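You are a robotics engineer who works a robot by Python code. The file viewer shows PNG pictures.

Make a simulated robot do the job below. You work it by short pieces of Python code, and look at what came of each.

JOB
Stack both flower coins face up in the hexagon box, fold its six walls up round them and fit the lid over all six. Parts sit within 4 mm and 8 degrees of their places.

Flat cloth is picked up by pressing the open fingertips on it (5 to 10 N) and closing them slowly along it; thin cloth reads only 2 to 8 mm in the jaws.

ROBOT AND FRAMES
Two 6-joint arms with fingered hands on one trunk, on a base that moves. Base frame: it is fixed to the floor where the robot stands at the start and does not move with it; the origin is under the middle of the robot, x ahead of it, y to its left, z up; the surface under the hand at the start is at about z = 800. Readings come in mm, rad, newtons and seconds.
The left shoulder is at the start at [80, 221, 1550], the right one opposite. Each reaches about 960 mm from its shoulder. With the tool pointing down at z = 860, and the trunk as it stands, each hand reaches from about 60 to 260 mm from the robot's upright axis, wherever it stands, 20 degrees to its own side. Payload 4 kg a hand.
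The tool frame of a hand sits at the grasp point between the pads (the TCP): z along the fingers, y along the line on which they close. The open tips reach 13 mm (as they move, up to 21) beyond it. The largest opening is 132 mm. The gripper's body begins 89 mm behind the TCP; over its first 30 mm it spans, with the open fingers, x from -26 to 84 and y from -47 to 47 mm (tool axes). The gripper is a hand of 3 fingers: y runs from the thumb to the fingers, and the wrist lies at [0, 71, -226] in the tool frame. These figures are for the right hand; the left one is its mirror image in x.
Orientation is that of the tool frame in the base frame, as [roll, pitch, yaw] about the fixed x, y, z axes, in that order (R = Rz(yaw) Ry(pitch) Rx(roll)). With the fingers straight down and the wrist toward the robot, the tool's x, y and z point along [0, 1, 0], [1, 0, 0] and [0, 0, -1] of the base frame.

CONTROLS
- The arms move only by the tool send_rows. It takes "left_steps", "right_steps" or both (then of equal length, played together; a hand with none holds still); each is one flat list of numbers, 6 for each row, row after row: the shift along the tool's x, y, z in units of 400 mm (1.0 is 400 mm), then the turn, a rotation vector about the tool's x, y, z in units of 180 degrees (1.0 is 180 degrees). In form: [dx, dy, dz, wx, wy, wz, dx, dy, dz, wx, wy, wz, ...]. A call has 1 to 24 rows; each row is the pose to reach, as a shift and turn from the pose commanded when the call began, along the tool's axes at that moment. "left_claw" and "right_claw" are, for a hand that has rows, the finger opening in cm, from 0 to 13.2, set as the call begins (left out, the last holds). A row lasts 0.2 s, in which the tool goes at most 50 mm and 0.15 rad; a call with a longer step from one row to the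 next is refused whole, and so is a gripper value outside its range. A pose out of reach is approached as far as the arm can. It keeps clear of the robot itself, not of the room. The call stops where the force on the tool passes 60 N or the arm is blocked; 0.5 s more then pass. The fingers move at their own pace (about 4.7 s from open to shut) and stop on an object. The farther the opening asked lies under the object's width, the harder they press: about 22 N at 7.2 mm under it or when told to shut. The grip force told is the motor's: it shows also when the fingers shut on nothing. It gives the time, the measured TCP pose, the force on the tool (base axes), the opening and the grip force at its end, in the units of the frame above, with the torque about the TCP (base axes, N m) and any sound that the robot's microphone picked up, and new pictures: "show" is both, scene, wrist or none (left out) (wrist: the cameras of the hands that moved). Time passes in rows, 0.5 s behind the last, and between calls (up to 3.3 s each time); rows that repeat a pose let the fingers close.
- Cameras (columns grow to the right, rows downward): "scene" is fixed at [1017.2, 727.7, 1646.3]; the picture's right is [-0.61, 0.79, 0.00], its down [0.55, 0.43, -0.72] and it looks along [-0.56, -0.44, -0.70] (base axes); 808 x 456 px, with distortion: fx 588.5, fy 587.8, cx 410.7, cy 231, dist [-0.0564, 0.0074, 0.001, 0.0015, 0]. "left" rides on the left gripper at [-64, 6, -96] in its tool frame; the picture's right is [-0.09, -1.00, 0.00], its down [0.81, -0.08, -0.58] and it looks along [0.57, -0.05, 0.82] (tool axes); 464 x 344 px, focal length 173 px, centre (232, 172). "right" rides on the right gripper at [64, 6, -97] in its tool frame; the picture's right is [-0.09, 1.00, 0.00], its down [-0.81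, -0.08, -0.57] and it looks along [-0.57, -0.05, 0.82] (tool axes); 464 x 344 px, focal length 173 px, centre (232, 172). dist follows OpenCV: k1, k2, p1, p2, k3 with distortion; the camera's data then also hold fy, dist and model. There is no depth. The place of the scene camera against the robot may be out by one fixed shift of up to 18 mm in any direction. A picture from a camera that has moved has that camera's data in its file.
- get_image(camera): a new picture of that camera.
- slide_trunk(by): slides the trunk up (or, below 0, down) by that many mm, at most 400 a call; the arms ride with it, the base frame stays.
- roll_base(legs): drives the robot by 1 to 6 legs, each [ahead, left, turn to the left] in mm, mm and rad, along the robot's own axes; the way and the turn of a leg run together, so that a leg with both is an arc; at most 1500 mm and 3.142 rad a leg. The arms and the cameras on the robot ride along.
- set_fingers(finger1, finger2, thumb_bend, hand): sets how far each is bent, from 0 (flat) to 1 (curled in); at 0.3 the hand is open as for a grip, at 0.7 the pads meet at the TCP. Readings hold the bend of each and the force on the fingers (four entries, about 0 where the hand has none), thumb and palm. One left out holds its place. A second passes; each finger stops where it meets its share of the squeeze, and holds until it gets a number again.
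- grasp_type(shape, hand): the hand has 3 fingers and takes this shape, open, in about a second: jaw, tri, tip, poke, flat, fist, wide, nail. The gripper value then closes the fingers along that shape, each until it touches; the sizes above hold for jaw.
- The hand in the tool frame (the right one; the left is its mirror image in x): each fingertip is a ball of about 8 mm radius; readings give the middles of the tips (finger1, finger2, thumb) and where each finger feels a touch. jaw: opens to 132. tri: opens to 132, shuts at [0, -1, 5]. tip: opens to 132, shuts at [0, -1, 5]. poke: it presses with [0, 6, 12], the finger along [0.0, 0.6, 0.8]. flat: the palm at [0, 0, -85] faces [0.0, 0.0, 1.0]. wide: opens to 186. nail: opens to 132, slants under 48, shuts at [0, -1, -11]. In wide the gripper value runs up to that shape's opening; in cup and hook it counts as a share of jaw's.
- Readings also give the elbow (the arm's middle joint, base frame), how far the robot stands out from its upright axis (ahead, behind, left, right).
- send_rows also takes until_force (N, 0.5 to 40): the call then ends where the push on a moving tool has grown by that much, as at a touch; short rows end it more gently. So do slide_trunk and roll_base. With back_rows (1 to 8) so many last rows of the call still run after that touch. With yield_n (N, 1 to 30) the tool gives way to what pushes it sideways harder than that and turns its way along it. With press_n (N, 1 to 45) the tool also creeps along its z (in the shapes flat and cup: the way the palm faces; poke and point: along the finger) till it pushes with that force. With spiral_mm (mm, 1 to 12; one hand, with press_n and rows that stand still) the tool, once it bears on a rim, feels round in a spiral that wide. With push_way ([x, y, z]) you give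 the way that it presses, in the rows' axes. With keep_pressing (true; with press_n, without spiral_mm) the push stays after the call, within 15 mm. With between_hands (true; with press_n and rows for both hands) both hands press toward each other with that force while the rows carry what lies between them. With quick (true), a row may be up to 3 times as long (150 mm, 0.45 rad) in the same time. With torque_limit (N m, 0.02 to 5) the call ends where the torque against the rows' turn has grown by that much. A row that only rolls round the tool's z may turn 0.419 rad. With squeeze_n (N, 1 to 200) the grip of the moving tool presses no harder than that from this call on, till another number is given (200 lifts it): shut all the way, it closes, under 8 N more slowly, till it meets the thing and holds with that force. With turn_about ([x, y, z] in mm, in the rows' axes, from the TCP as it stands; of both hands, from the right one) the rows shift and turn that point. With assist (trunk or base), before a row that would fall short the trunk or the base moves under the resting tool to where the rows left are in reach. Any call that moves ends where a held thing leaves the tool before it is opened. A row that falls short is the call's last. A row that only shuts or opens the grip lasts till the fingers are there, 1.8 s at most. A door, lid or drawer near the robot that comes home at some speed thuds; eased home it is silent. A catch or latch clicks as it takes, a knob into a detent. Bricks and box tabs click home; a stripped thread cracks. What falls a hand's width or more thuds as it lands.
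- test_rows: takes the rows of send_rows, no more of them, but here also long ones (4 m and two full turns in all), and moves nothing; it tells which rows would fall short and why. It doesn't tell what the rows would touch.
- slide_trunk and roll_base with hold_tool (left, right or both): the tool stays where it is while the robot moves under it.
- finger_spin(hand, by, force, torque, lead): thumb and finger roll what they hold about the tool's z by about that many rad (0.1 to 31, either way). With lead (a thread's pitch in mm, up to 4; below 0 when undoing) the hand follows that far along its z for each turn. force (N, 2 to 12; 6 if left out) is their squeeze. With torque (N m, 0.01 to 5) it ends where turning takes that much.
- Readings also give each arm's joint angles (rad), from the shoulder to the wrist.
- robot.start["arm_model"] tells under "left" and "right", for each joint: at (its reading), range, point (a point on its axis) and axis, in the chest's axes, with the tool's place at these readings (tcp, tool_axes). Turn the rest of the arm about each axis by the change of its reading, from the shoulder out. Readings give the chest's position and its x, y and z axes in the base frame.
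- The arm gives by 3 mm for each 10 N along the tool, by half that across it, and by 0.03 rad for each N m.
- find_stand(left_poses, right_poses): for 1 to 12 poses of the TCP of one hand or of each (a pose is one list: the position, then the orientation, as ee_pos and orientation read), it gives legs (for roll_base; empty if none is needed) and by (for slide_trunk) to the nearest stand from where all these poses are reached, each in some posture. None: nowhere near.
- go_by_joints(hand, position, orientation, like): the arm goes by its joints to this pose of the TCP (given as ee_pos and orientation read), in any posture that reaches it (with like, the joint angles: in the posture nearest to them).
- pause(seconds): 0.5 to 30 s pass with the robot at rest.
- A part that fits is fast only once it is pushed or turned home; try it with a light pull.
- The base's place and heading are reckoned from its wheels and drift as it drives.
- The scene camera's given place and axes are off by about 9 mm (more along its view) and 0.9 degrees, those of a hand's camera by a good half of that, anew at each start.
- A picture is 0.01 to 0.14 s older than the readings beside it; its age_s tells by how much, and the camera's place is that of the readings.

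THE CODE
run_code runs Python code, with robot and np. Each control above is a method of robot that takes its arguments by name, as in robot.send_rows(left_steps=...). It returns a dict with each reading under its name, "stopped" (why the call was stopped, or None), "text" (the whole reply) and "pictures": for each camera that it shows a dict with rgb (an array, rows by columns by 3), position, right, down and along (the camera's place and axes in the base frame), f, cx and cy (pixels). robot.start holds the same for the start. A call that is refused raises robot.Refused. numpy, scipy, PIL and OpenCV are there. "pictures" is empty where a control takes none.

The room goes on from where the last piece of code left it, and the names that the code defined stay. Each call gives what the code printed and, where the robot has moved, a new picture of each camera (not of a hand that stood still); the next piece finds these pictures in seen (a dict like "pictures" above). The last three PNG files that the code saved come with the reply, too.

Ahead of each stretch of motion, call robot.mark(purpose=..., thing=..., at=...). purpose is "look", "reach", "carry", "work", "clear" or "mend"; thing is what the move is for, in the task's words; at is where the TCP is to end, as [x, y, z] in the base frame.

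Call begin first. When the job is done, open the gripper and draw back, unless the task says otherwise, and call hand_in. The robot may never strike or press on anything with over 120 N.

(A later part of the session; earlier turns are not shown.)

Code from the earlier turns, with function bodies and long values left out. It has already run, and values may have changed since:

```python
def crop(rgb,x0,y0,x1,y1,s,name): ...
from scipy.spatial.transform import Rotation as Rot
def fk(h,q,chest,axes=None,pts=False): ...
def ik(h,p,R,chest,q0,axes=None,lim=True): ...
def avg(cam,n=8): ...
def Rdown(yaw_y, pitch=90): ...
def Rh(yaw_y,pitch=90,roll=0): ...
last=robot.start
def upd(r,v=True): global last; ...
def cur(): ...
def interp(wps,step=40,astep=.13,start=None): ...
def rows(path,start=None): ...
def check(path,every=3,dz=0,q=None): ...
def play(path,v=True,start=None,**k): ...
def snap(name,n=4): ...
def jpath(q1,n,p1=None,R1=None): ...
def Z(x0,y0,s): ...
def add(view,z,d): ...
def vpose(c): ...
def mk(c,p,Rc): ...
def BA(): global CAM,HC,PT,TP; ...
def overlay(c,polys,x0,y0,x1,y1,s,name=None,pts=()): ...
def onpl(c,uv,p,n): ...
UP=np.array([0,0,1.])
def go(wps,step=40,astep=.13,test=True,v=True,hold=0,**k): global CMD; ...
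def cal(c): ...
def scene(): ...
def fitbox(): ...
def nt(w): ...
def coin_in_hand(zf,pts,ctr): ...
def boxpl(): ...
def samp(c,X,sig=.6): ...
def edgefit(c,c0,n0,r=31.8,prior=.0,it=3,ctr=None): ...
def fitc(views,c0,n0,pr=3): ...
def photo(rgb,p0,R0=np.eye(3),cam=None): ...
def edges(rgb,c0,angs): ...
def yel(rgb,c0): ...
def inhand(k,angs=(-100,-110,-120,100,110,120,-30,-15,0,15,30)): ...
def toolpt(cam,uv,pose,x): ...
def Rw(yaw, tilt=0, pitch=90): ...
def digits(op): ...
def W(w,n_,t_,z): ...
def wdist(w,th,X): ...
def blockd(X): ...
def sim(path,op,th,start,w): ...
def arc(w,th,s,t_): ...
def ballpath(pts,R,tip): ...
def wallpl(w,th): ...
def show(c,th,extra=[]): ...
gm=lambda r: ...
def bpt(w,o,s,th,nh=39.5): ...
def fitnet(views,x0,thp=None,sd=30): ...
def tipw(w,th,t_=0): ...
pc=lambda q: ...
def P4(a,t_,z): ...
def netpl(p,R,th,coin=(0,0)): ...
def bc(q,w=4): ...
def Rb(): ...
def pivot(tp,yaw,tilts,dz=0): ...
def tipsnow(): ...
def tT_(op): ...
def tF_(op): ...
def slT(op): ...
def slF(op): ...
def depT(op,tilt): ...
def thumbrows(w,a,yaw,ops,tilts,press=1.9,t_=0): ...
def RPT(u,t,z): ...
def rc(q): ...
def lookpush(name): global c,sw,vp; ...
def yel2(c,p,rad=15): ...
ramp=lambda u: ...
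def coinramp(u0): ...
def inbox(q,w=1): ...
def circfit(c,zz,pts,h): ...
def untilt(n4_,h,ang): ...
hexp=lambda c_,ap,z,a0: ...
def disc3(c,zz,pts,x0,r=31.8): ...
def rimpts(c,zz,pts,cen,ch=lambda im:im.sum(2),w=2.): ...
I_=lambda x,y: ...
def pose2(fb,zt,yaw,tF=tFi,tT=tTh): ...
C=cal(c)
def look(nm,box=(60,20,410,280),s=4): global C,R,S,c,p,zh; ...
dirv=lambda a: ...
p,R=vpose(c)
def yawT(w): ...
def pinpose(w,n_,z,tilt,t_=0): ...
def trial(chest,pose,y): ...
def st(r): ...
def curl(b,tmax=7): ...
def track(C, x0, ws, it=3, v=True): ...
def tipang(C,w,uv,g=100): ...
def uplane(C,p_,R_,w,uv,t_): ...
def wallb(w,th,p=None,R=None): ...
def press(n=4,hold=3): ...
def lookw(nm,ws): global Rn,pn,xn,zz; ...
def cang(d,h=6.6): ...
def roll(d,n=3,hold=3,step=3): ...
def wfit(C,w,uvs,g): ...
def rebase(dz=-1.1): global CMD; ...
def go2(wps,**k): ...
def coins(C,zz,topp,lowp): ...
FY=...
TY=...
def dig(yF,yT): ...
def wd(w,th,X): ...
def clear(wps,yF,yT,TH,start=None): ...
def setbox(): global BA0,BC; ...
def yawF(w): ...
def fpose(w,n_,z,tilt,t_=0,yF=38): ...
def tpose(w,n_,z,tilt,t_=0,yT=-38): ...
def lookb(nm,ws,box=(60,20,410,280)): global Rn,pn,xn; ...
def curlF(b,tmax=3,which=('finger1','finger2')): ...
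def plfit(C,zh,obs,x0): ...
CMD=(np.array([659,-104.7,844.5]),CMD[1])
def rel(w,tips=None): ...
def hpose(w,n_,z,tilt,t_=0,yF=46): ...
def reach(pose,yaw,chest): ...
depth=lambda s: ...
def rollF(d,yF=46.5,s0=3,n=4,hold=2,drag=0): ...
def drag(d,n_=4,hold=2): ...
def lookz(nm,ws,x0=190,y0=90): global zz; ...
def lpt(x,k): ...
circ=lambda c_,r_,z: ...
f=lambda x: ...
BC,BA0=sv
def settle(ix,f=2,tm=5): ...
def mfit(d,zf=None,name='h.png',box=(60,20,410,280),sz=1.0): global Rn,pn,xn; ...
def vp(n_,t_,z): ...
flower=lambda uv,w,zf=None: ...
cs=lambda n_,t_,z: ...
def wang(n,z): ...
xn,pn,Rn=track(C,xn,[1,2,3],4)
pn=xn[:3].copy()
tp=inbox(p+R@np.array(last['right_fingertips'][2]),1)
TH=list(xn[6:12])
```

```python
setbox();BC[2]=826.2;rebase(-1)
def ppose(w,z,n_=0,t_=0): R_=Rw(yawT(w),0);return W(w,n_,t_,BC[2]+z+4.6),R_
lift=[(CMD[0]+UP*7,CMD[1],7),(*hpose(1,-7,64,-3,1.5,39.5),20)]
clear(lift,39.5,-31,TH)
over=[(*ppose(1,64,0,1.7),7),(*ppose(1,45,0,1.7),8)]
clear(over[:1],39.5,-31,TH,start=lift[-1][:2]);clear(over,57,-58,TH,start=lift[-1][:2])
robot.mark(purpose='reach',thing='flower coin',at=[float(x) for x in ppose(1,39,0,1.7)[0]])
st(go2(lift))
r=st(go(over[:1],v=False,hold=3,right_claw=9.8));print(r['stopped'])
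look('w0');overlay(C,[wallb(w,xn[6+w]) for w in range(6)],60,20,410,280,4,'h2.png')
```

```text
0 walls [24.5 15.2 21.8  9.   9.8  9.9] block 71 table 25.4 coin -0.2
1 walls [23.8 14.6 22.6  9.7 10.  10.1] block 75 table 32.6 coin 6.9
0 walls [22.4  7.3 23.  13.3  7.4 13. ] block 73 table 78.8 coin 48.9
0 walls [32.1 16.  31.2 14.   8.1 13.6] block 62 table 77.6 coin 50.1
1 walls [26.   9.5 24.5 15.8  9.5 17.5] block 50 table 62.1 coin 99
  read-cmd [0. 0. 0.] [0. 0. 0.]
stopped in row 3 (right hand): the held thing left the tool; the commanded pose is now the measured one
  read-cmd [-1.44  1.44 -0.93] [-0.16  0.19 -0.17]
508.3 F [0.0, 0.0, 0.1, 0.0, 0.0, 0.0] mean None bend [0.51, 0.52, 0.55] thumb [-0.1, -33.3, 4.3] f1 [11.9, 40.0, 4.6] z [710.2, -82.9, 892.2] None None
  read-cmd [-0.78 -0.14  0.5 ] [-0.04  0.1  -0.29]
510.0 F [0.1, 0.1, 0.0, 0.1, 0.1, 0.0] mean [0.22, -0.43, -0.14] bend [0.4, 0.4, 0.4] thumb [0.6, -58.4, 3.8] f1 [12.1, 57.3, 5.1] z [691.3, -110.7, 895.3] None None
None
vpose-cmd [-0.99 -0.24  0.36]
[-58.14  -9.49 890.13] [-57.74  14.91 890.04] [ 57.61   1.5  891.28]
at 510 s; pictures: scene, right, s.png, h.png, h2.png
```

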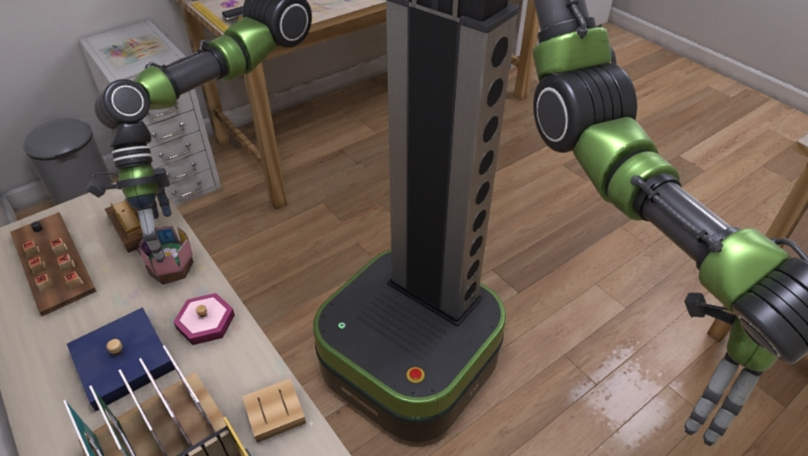

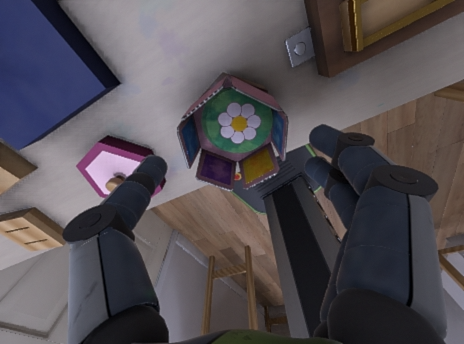

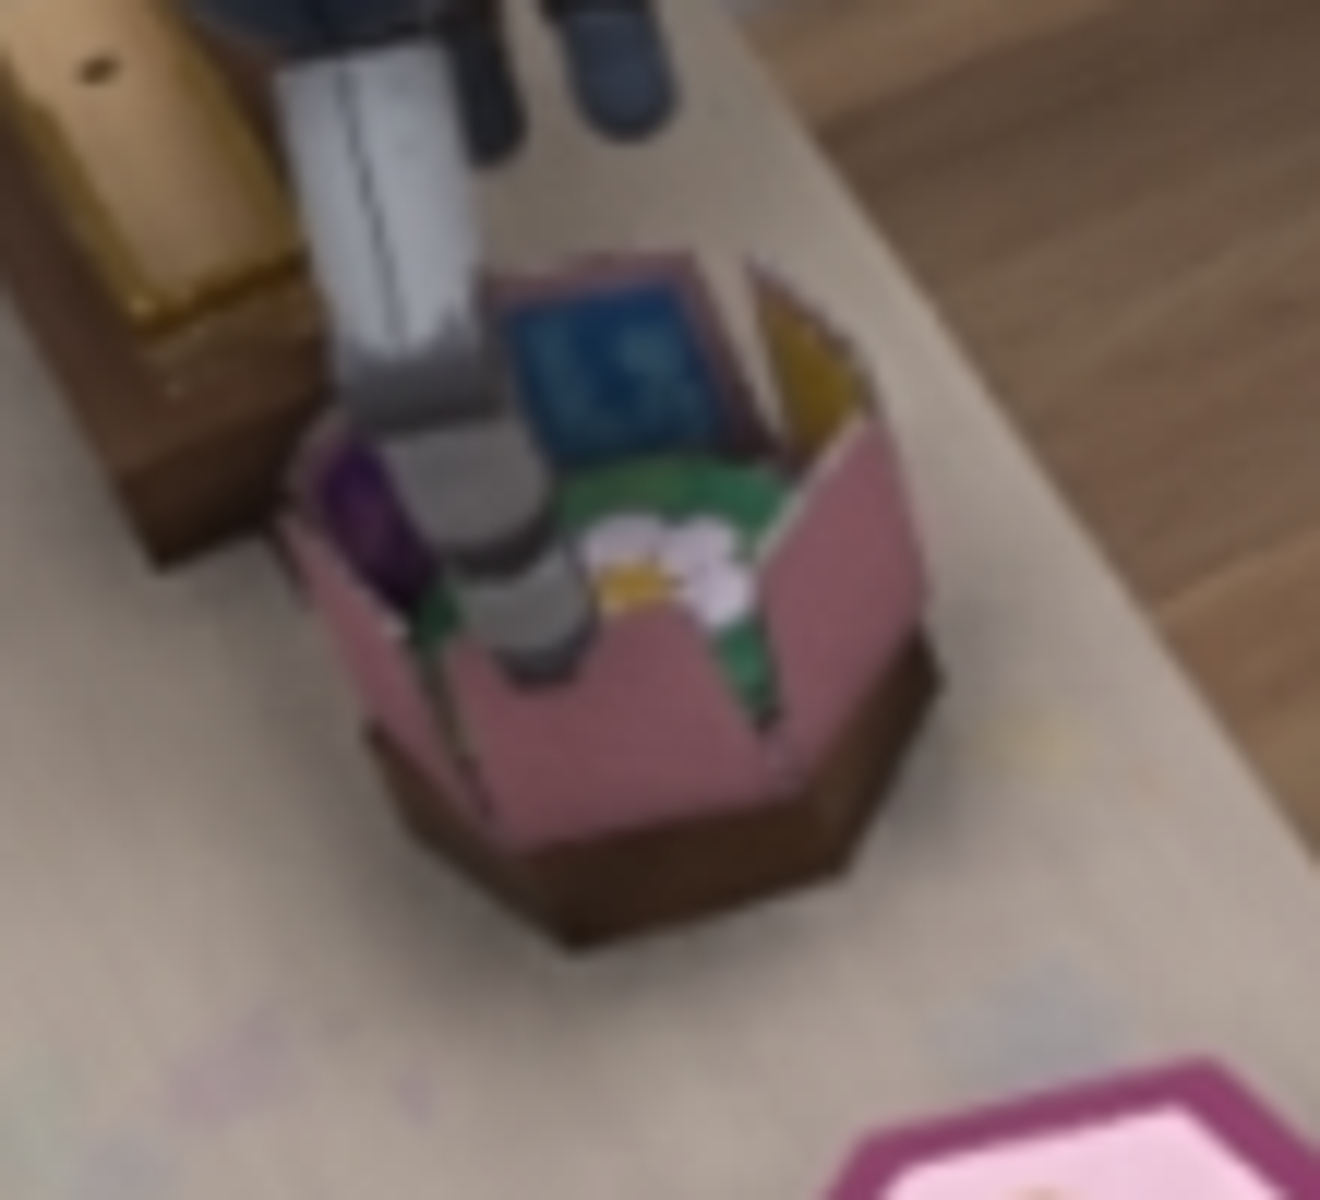

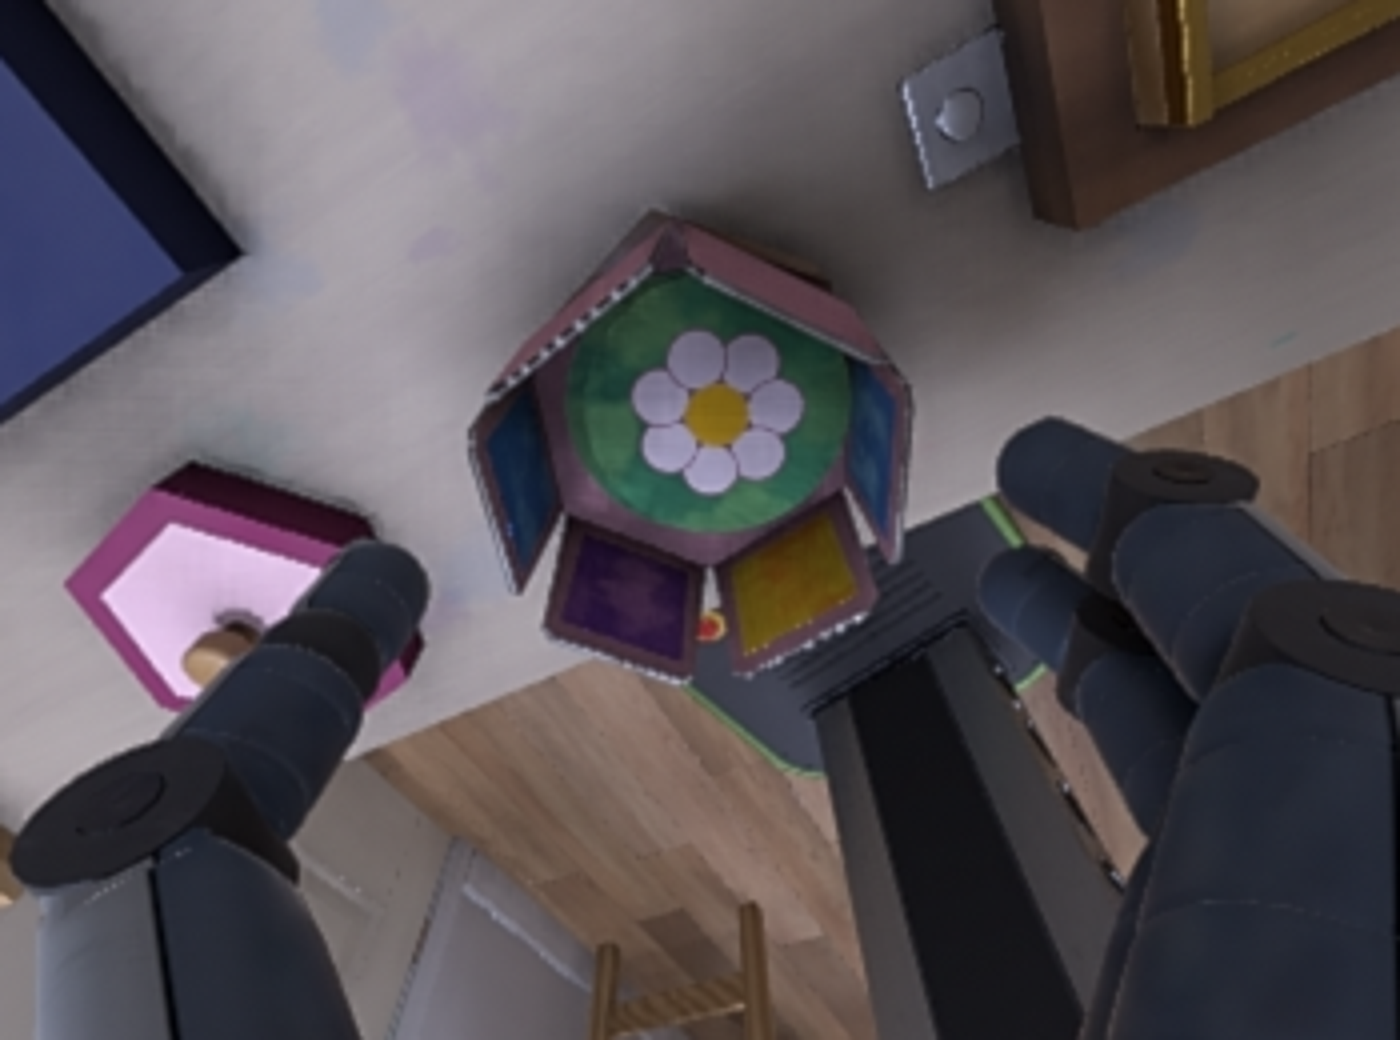

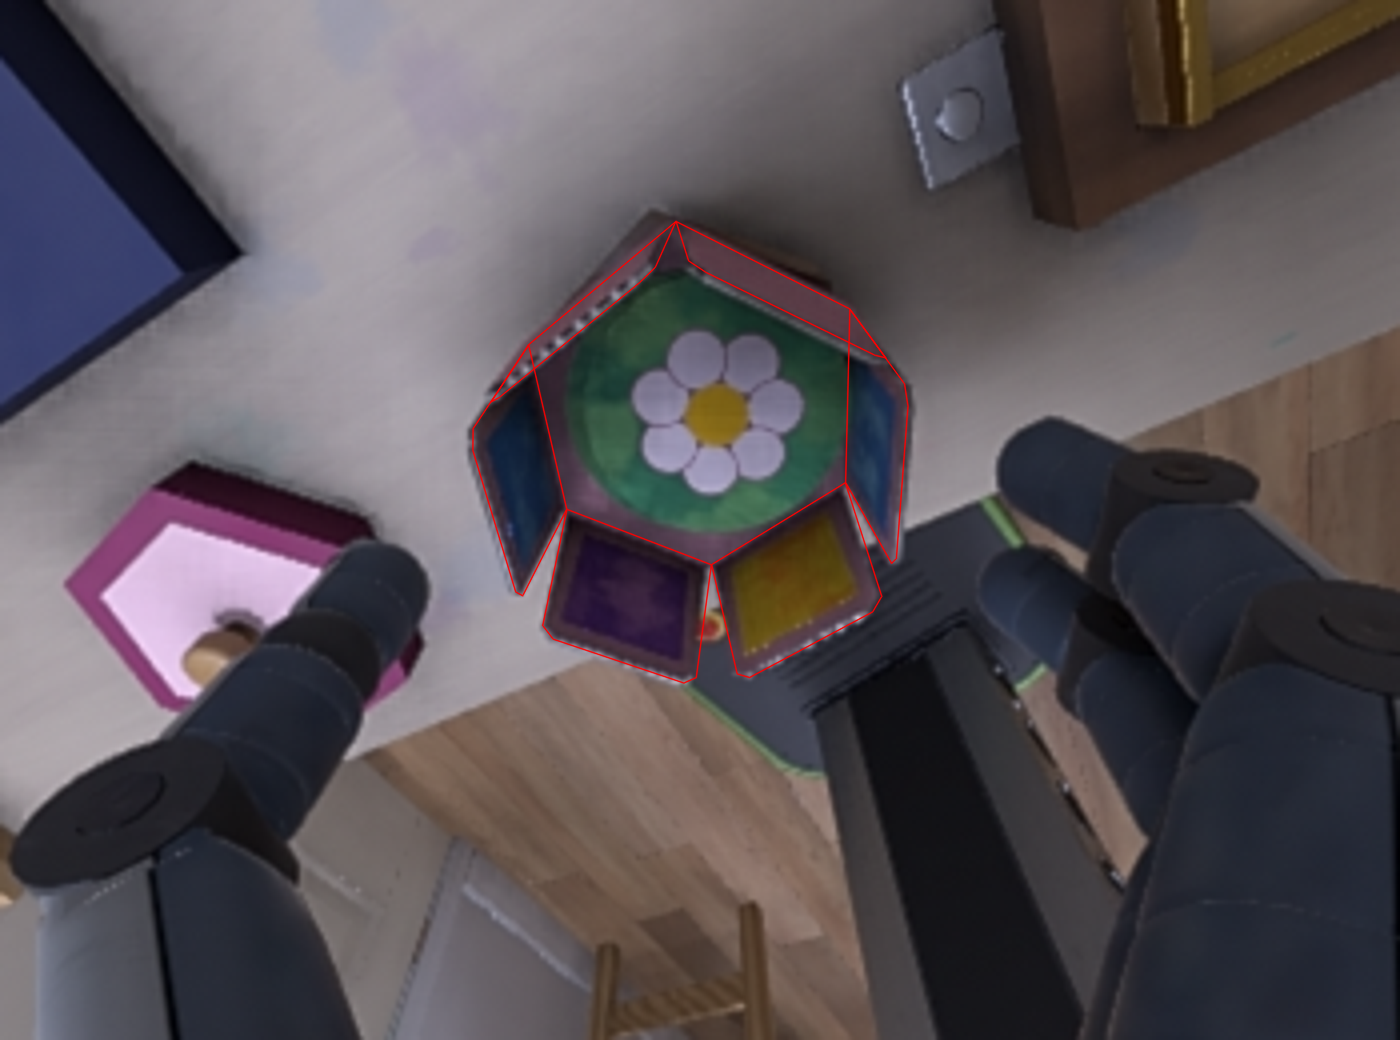

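```python
BX=(170,65,300,200);zh=Z(170,65,9)
imgs=[robot.get_image(camera='right')['pictures']['right']['rgb'].astype(float) for i in range(6)]
av=np.mean(imgs,0);C['rgb']=np.clip(255*(av/255)**.7,0,255).astype(np.uint8)
crop(C['rgb'],*BX,9,'h.png')
```

```text
at 510 s; pictures: h.png
```

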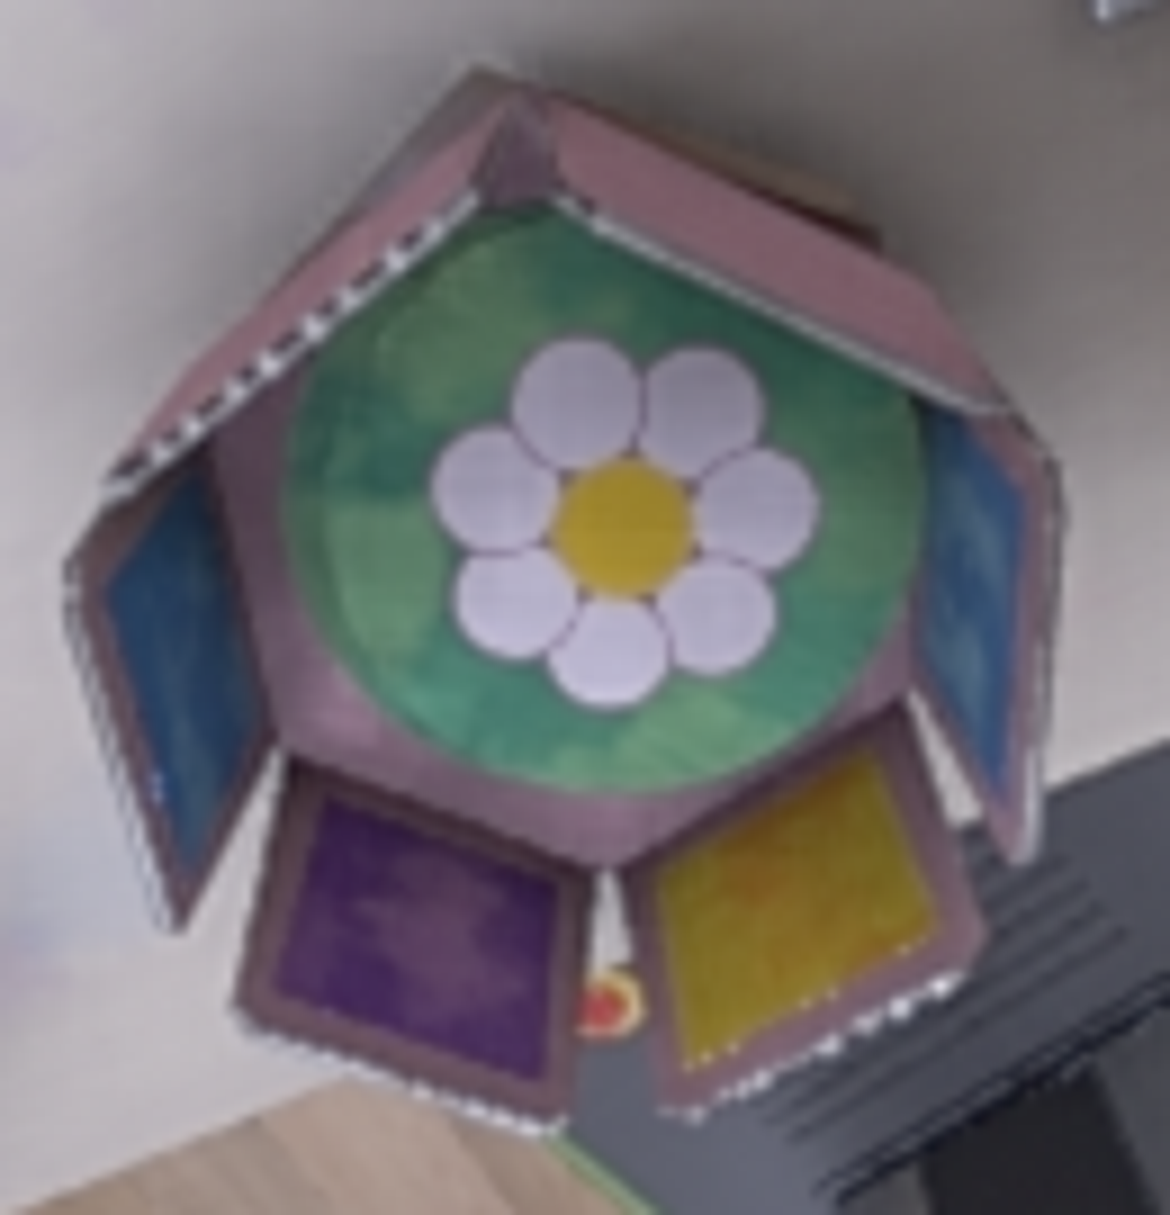

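```python
mfit({(1,0):(279,745),(2,0):(608,870),(3,0):(912,689),(0,5):(524,96),(5,5):(915,287),(1,1):(178,930),(1,3):(72,568),(2,4):(237,1000),(2,3):(252,1025),(2,2):(548,1130),(2,1):(570,1117),(3,4):(664,1108),(3,3):(692,1115),(3,2):(966,975),(3,1):(986,935),(4,4):(1015,864),(4,2):(1062,497),(4,1):(1056,460),(5,4):(1008,406),(5,3):(985,410),(5,1):(557,198),(0,4):(478,195),(0,1):(105,478)},name='h2.png',sz=.5);rel(1)
print(flower((623,527),1))
tc,lc=coins(C,zh,[(324,520),(335,595),(375,680),(450,748),(540,785),(630,795),(730,772),(820,710),(890,625),(922,510),(378,340),(470,243)],[(281,500),(288,420),(290,570),(322,650)])
bcirc=lambda q,h:[pn+Rn@(Rot.from_euler('z',60,degrees=True).as_matrix()@x) for x in circ(q,31.8,h)]
overlay(C,[wallb(w,xn[6+w]) for w in range(6)]+[bcirc(tc,6),bcirc(lc,3)],*BX,9,'h.png')
```

```text
box [ 693.82 -111.94  826.37   13.27] walls [89.25 87.23 84.37 84.66 87.99 90.67] res [ 0.1 -0.6 -0.1 -0.4 -0.1 -0.4  0.6 -0.5  0.6  0.1  0.3 -0.3 -0.   3.2 -1.2 -0.6 -0.3  0.1 -0.5 -0.3  0.2 -0.1 -0.2  0.  -0.2  0.1  0.4 -0.5  0.5  0.1  0.4
 -0.2 -0.   1.2 -0.2 -0.3 -0.8  0.6 -1.  -0.4  0.4 -1.   1.  -1.6  0.6  0.5]
tip [12.1 57.3  5.1] [-57.95  -9.68  63.76]
tip [-12.3  57.    5.2] [-57.84  14.72  63.67]
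tip [  0.6 -58.4   3.8] [57.66  2.73 64.92]
[-5.14 -2.38  6.3 ]
top (array([-4.75, -1.74]), array([-0.37, -0.07,  0.39,  0.21, -0.07,  0.08, -0.03, -0.58,  0.02,  0.16, -0.53,  0.33])) low (array([ 0.1 , -1.61]), array([-0.18,  0.18, -0.14,  0.16]))
top room per wall [np.float64(0.9), np.float64(4.8), np.float64(3.9), np.float64(-0.9), np.float64(-4.8), np.float64(-3.9)]
low room per wall [np.float64(-1.4), np.float64(-0.1), np.float64(1.3), np.float64(1.4), np.float64(0.1), np.float64(-1.3)]
at 510 s; pictures: h2.png, h.png
```

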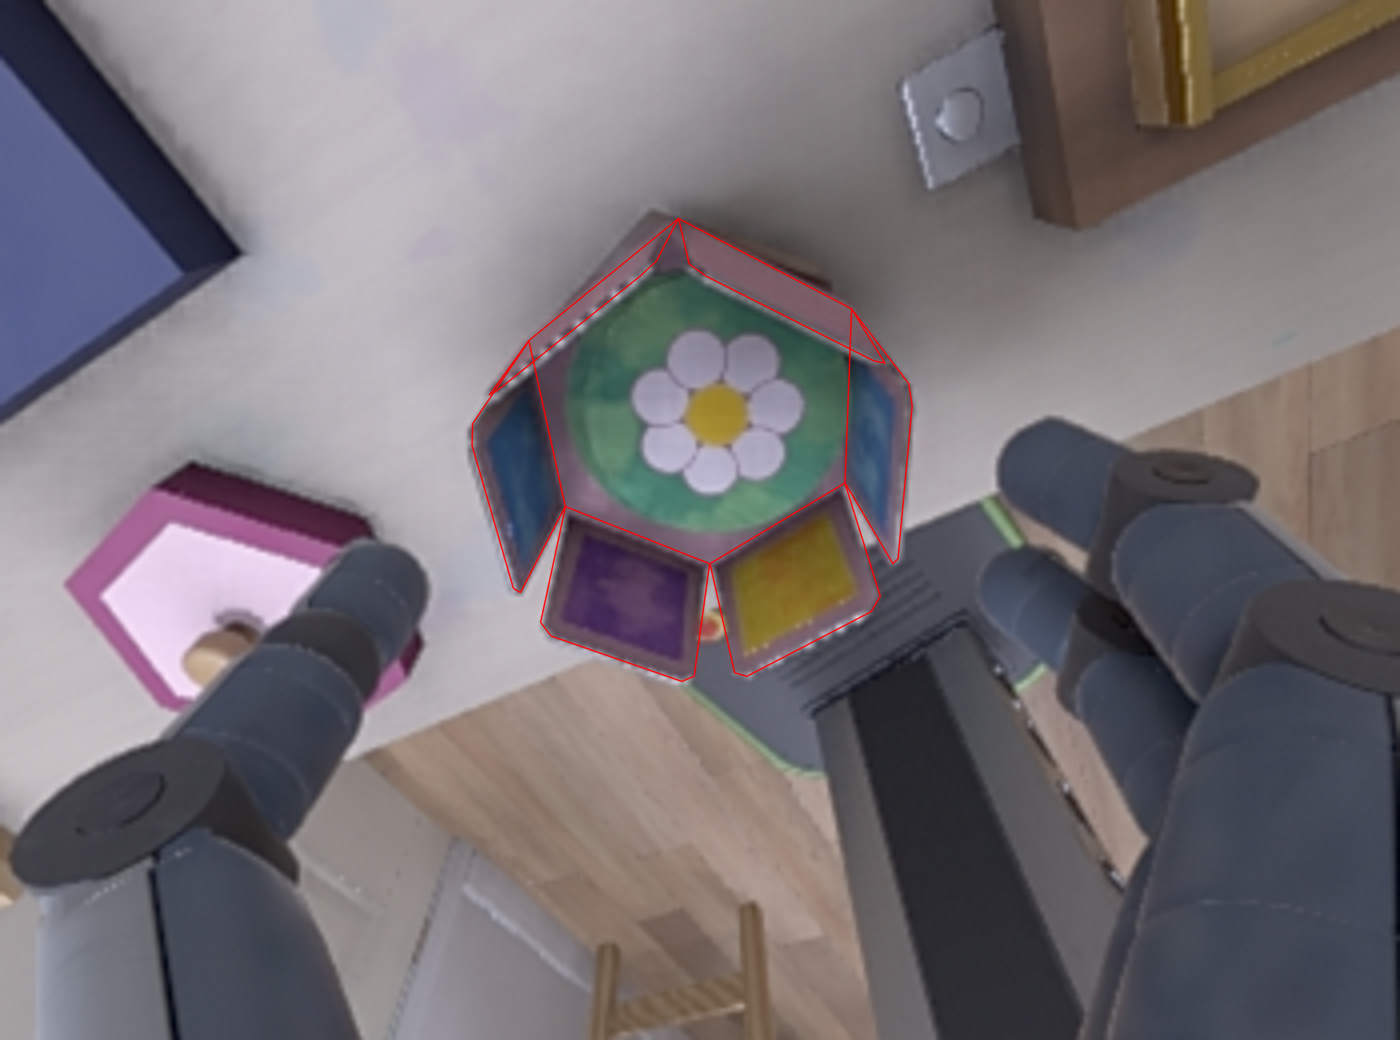

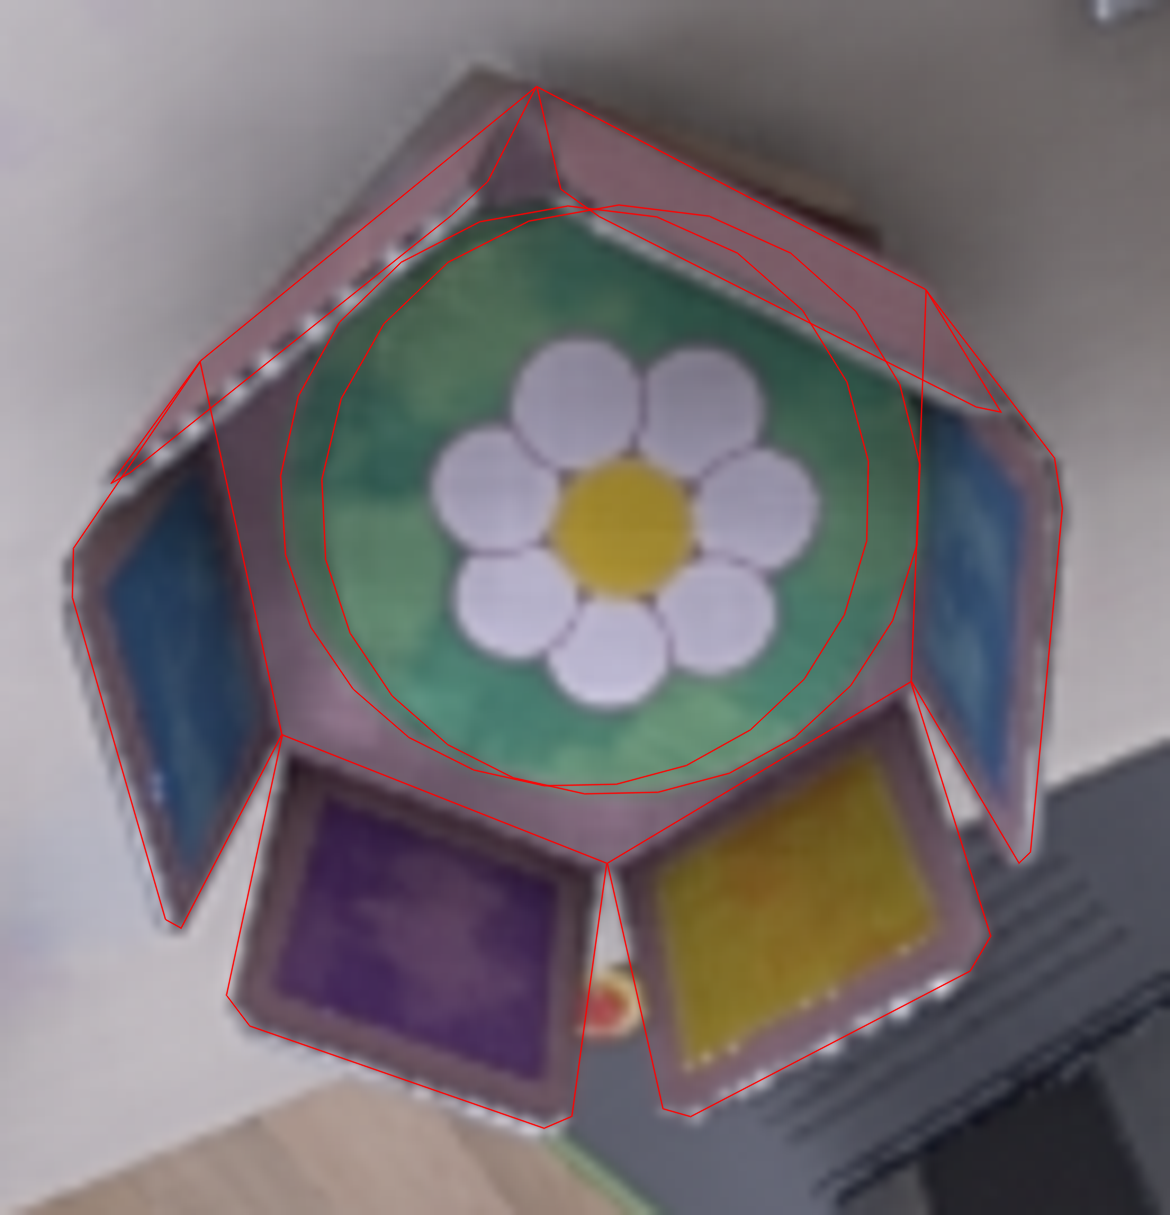

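```python
setbox();TH=list(xn[6:12]);rebase(0)
st(go([(*ppose(1,39,0,1.5),9)],v=False))
def lookf(nm,box=(150,55,330,235),s=7):
    global zh,BX,BS
    look(nm);BX=box;BS=s;zh=Z(box[0],box[1],s)
    av=np.mean([robot.get_image(camera='right')['pictures']['right']['rgb'].astype(float) for i in range(3)],0);C['rgb']=np.clip(255*(av/255)**.7,0,255).astype(np.uint8)
    crop(C['rgb'],*box,s,'h.png');overlay(C,[wallb(w,xn[6+w]) for w in range(6)],*box,s,'h2.png')
lookf('w1');rel(1)
```

```text
read-cmd [0.48 0.23 0.4 ] [ 0.19  0.   -0.05]
511.1 F [0.1, 0.1, 0.1, 0.1, 0.0, 0.0] mean None bend [0.4, 0.4, 0.4] thumb [0.6, -58.4, 3.8] f1 [12.1, 57.3, 5.1] z [693.1, -110.8, 870.3] None None
vpose-cmd [ 0.44  0.6  -0.26]
[-56.54 -10.55 864.29] [-56.22  13.85 864.21] [ 59.16   0.88 866.07] tip [12.1 57.3  5.1] [-56.54 -10.55  37.92]
tip [-12.3  57.    5.2] [-56.22  13.85  37.84]
tip [  0.6 -58.4   3.8] [59.16  0.88 39.7 ]
at 511 s; pictures: scene, right, s.png, h.png, h2.png
```

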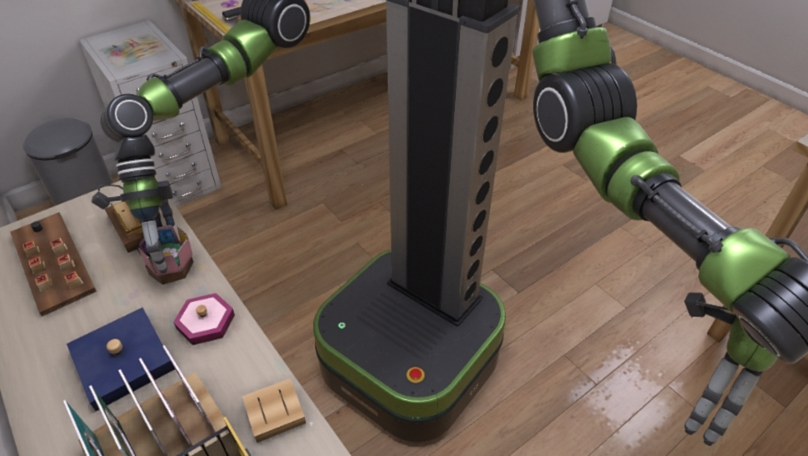

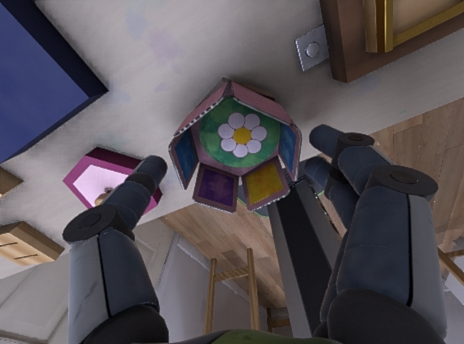

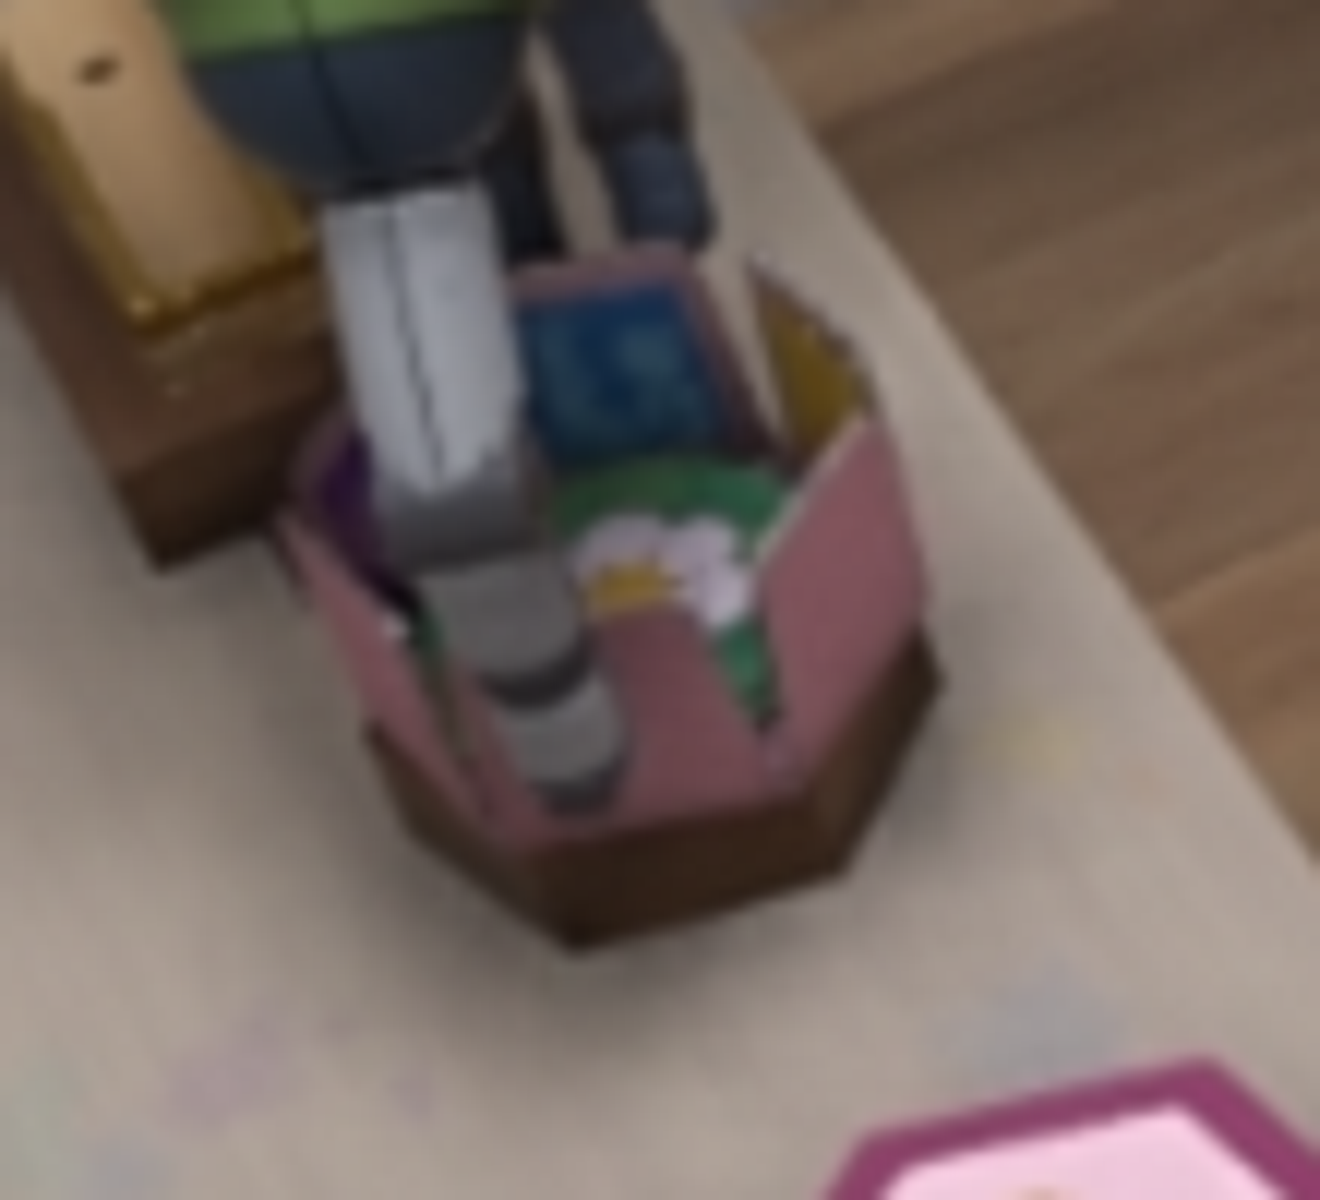

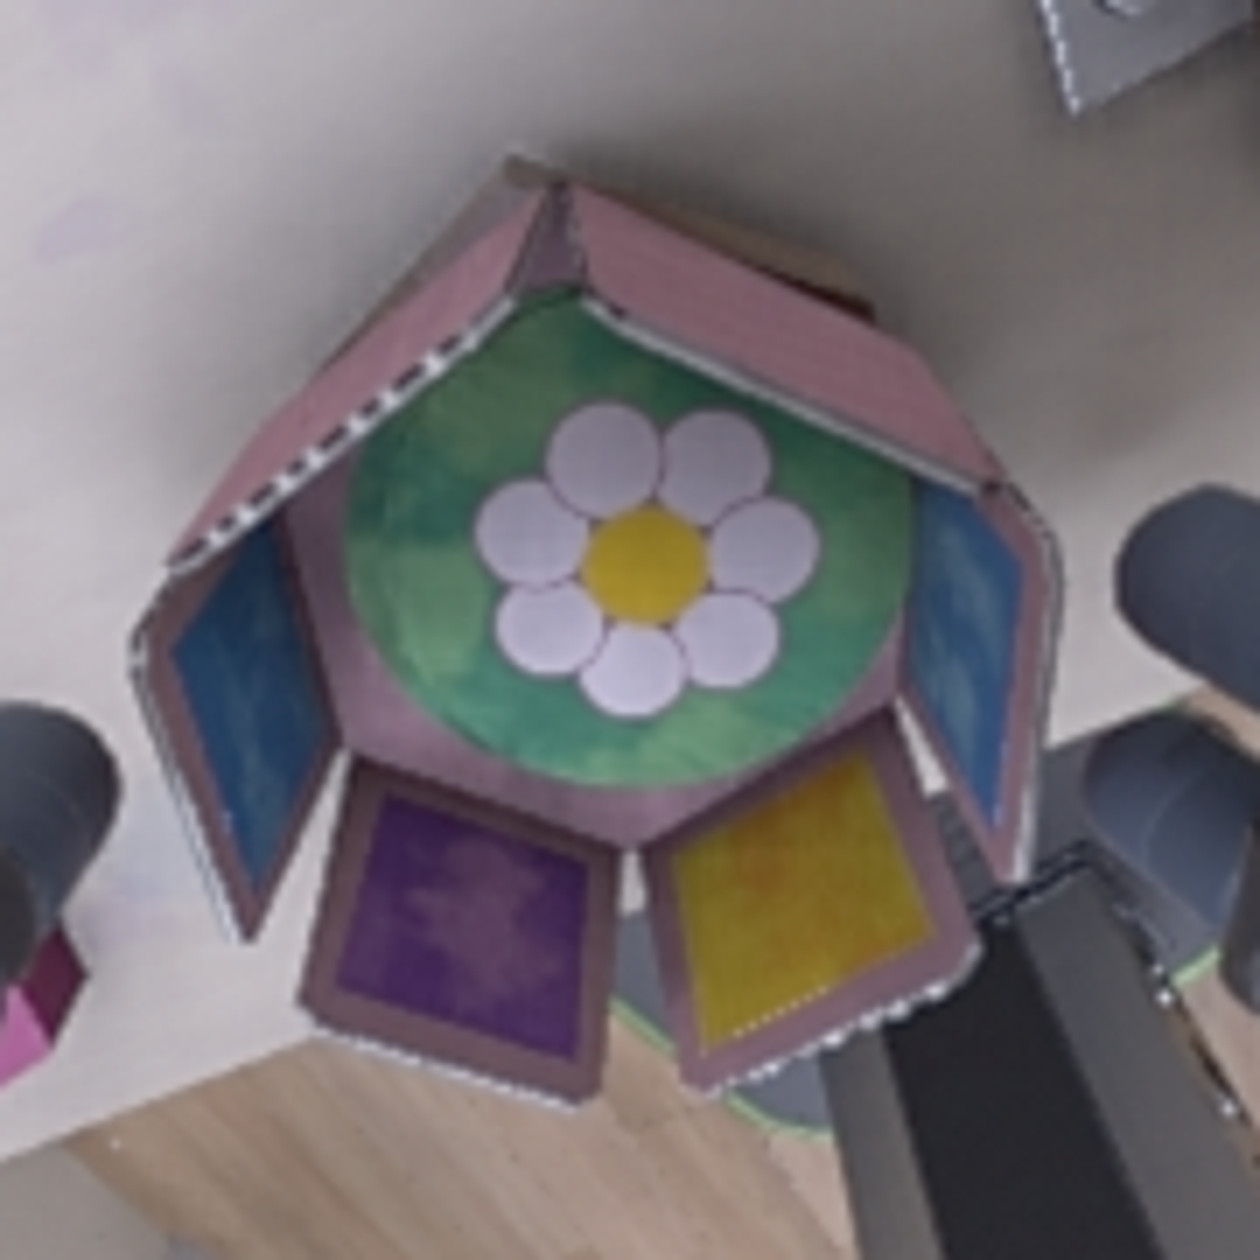

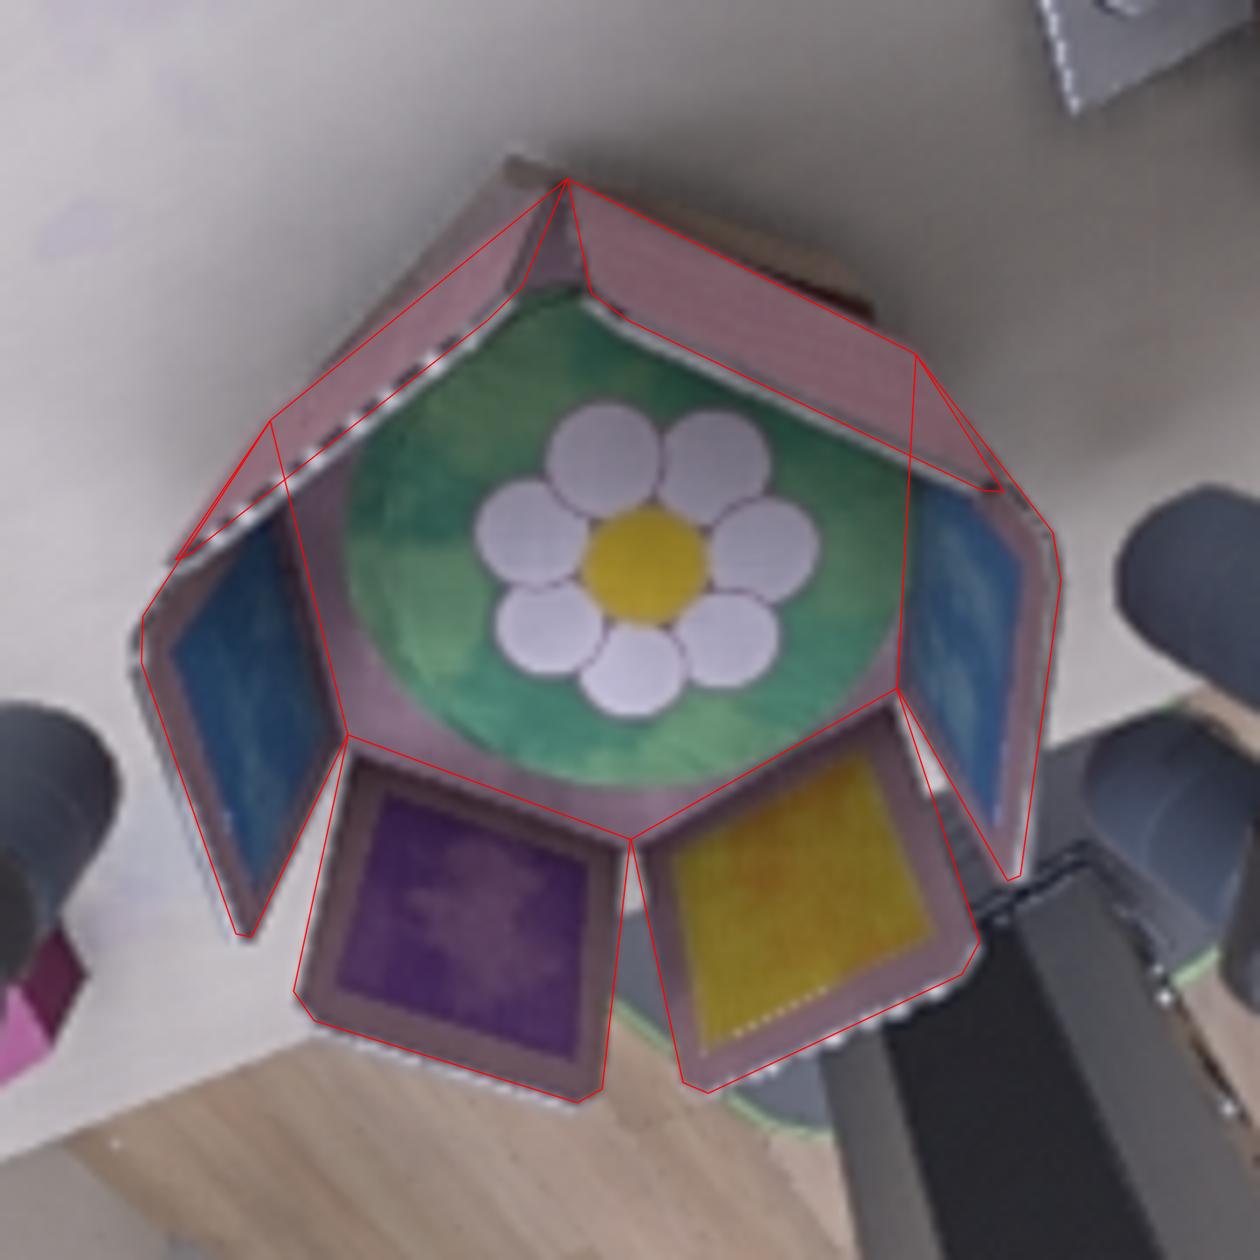

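```python
robot.mark(purpose='work',thing='flower coin',at=[float(x) for x in CMD[0]])
r=st(go([(CMD[0],None)],v=False,right_claw=3.9,squeeze_n=3));print(r['stopped'],r['right_opening'])
lookf('w2');rel(1)
```

```text
read-cmd [0.78 0.23 0.6 ] [ 0.21 -0.16 -0.05]
513.1 F [0.0, 0.1, 0.0, 0.0, 0.1, 0.1] mean [-0.18, 0.12, -0.1] bend [0.59, 0.59, 0.59] thumb [0.0, -27.1, 3.6] f1 [11.9, 26.5, 5.1] z [693.4, -110.8, 870.5] None None
None 37.7
vpose-cmd [ 0.73  0.67 -0.1 ]
[-25.5  -10.57 864.56] [-24.99  13.53 864.15] [ 28.09   1.3  866.34] tip [11.9 26.5  5.1] [-25.5  -10.57  38.19]
tip [-12.2  26.    5.5] [-24.99  13.53  37.78]
tip [  0.  -27.1   3.6] [28.09  1.3  39.97]
at 513 s; pictures: scene, right, s.png, h.png, h2.png
```

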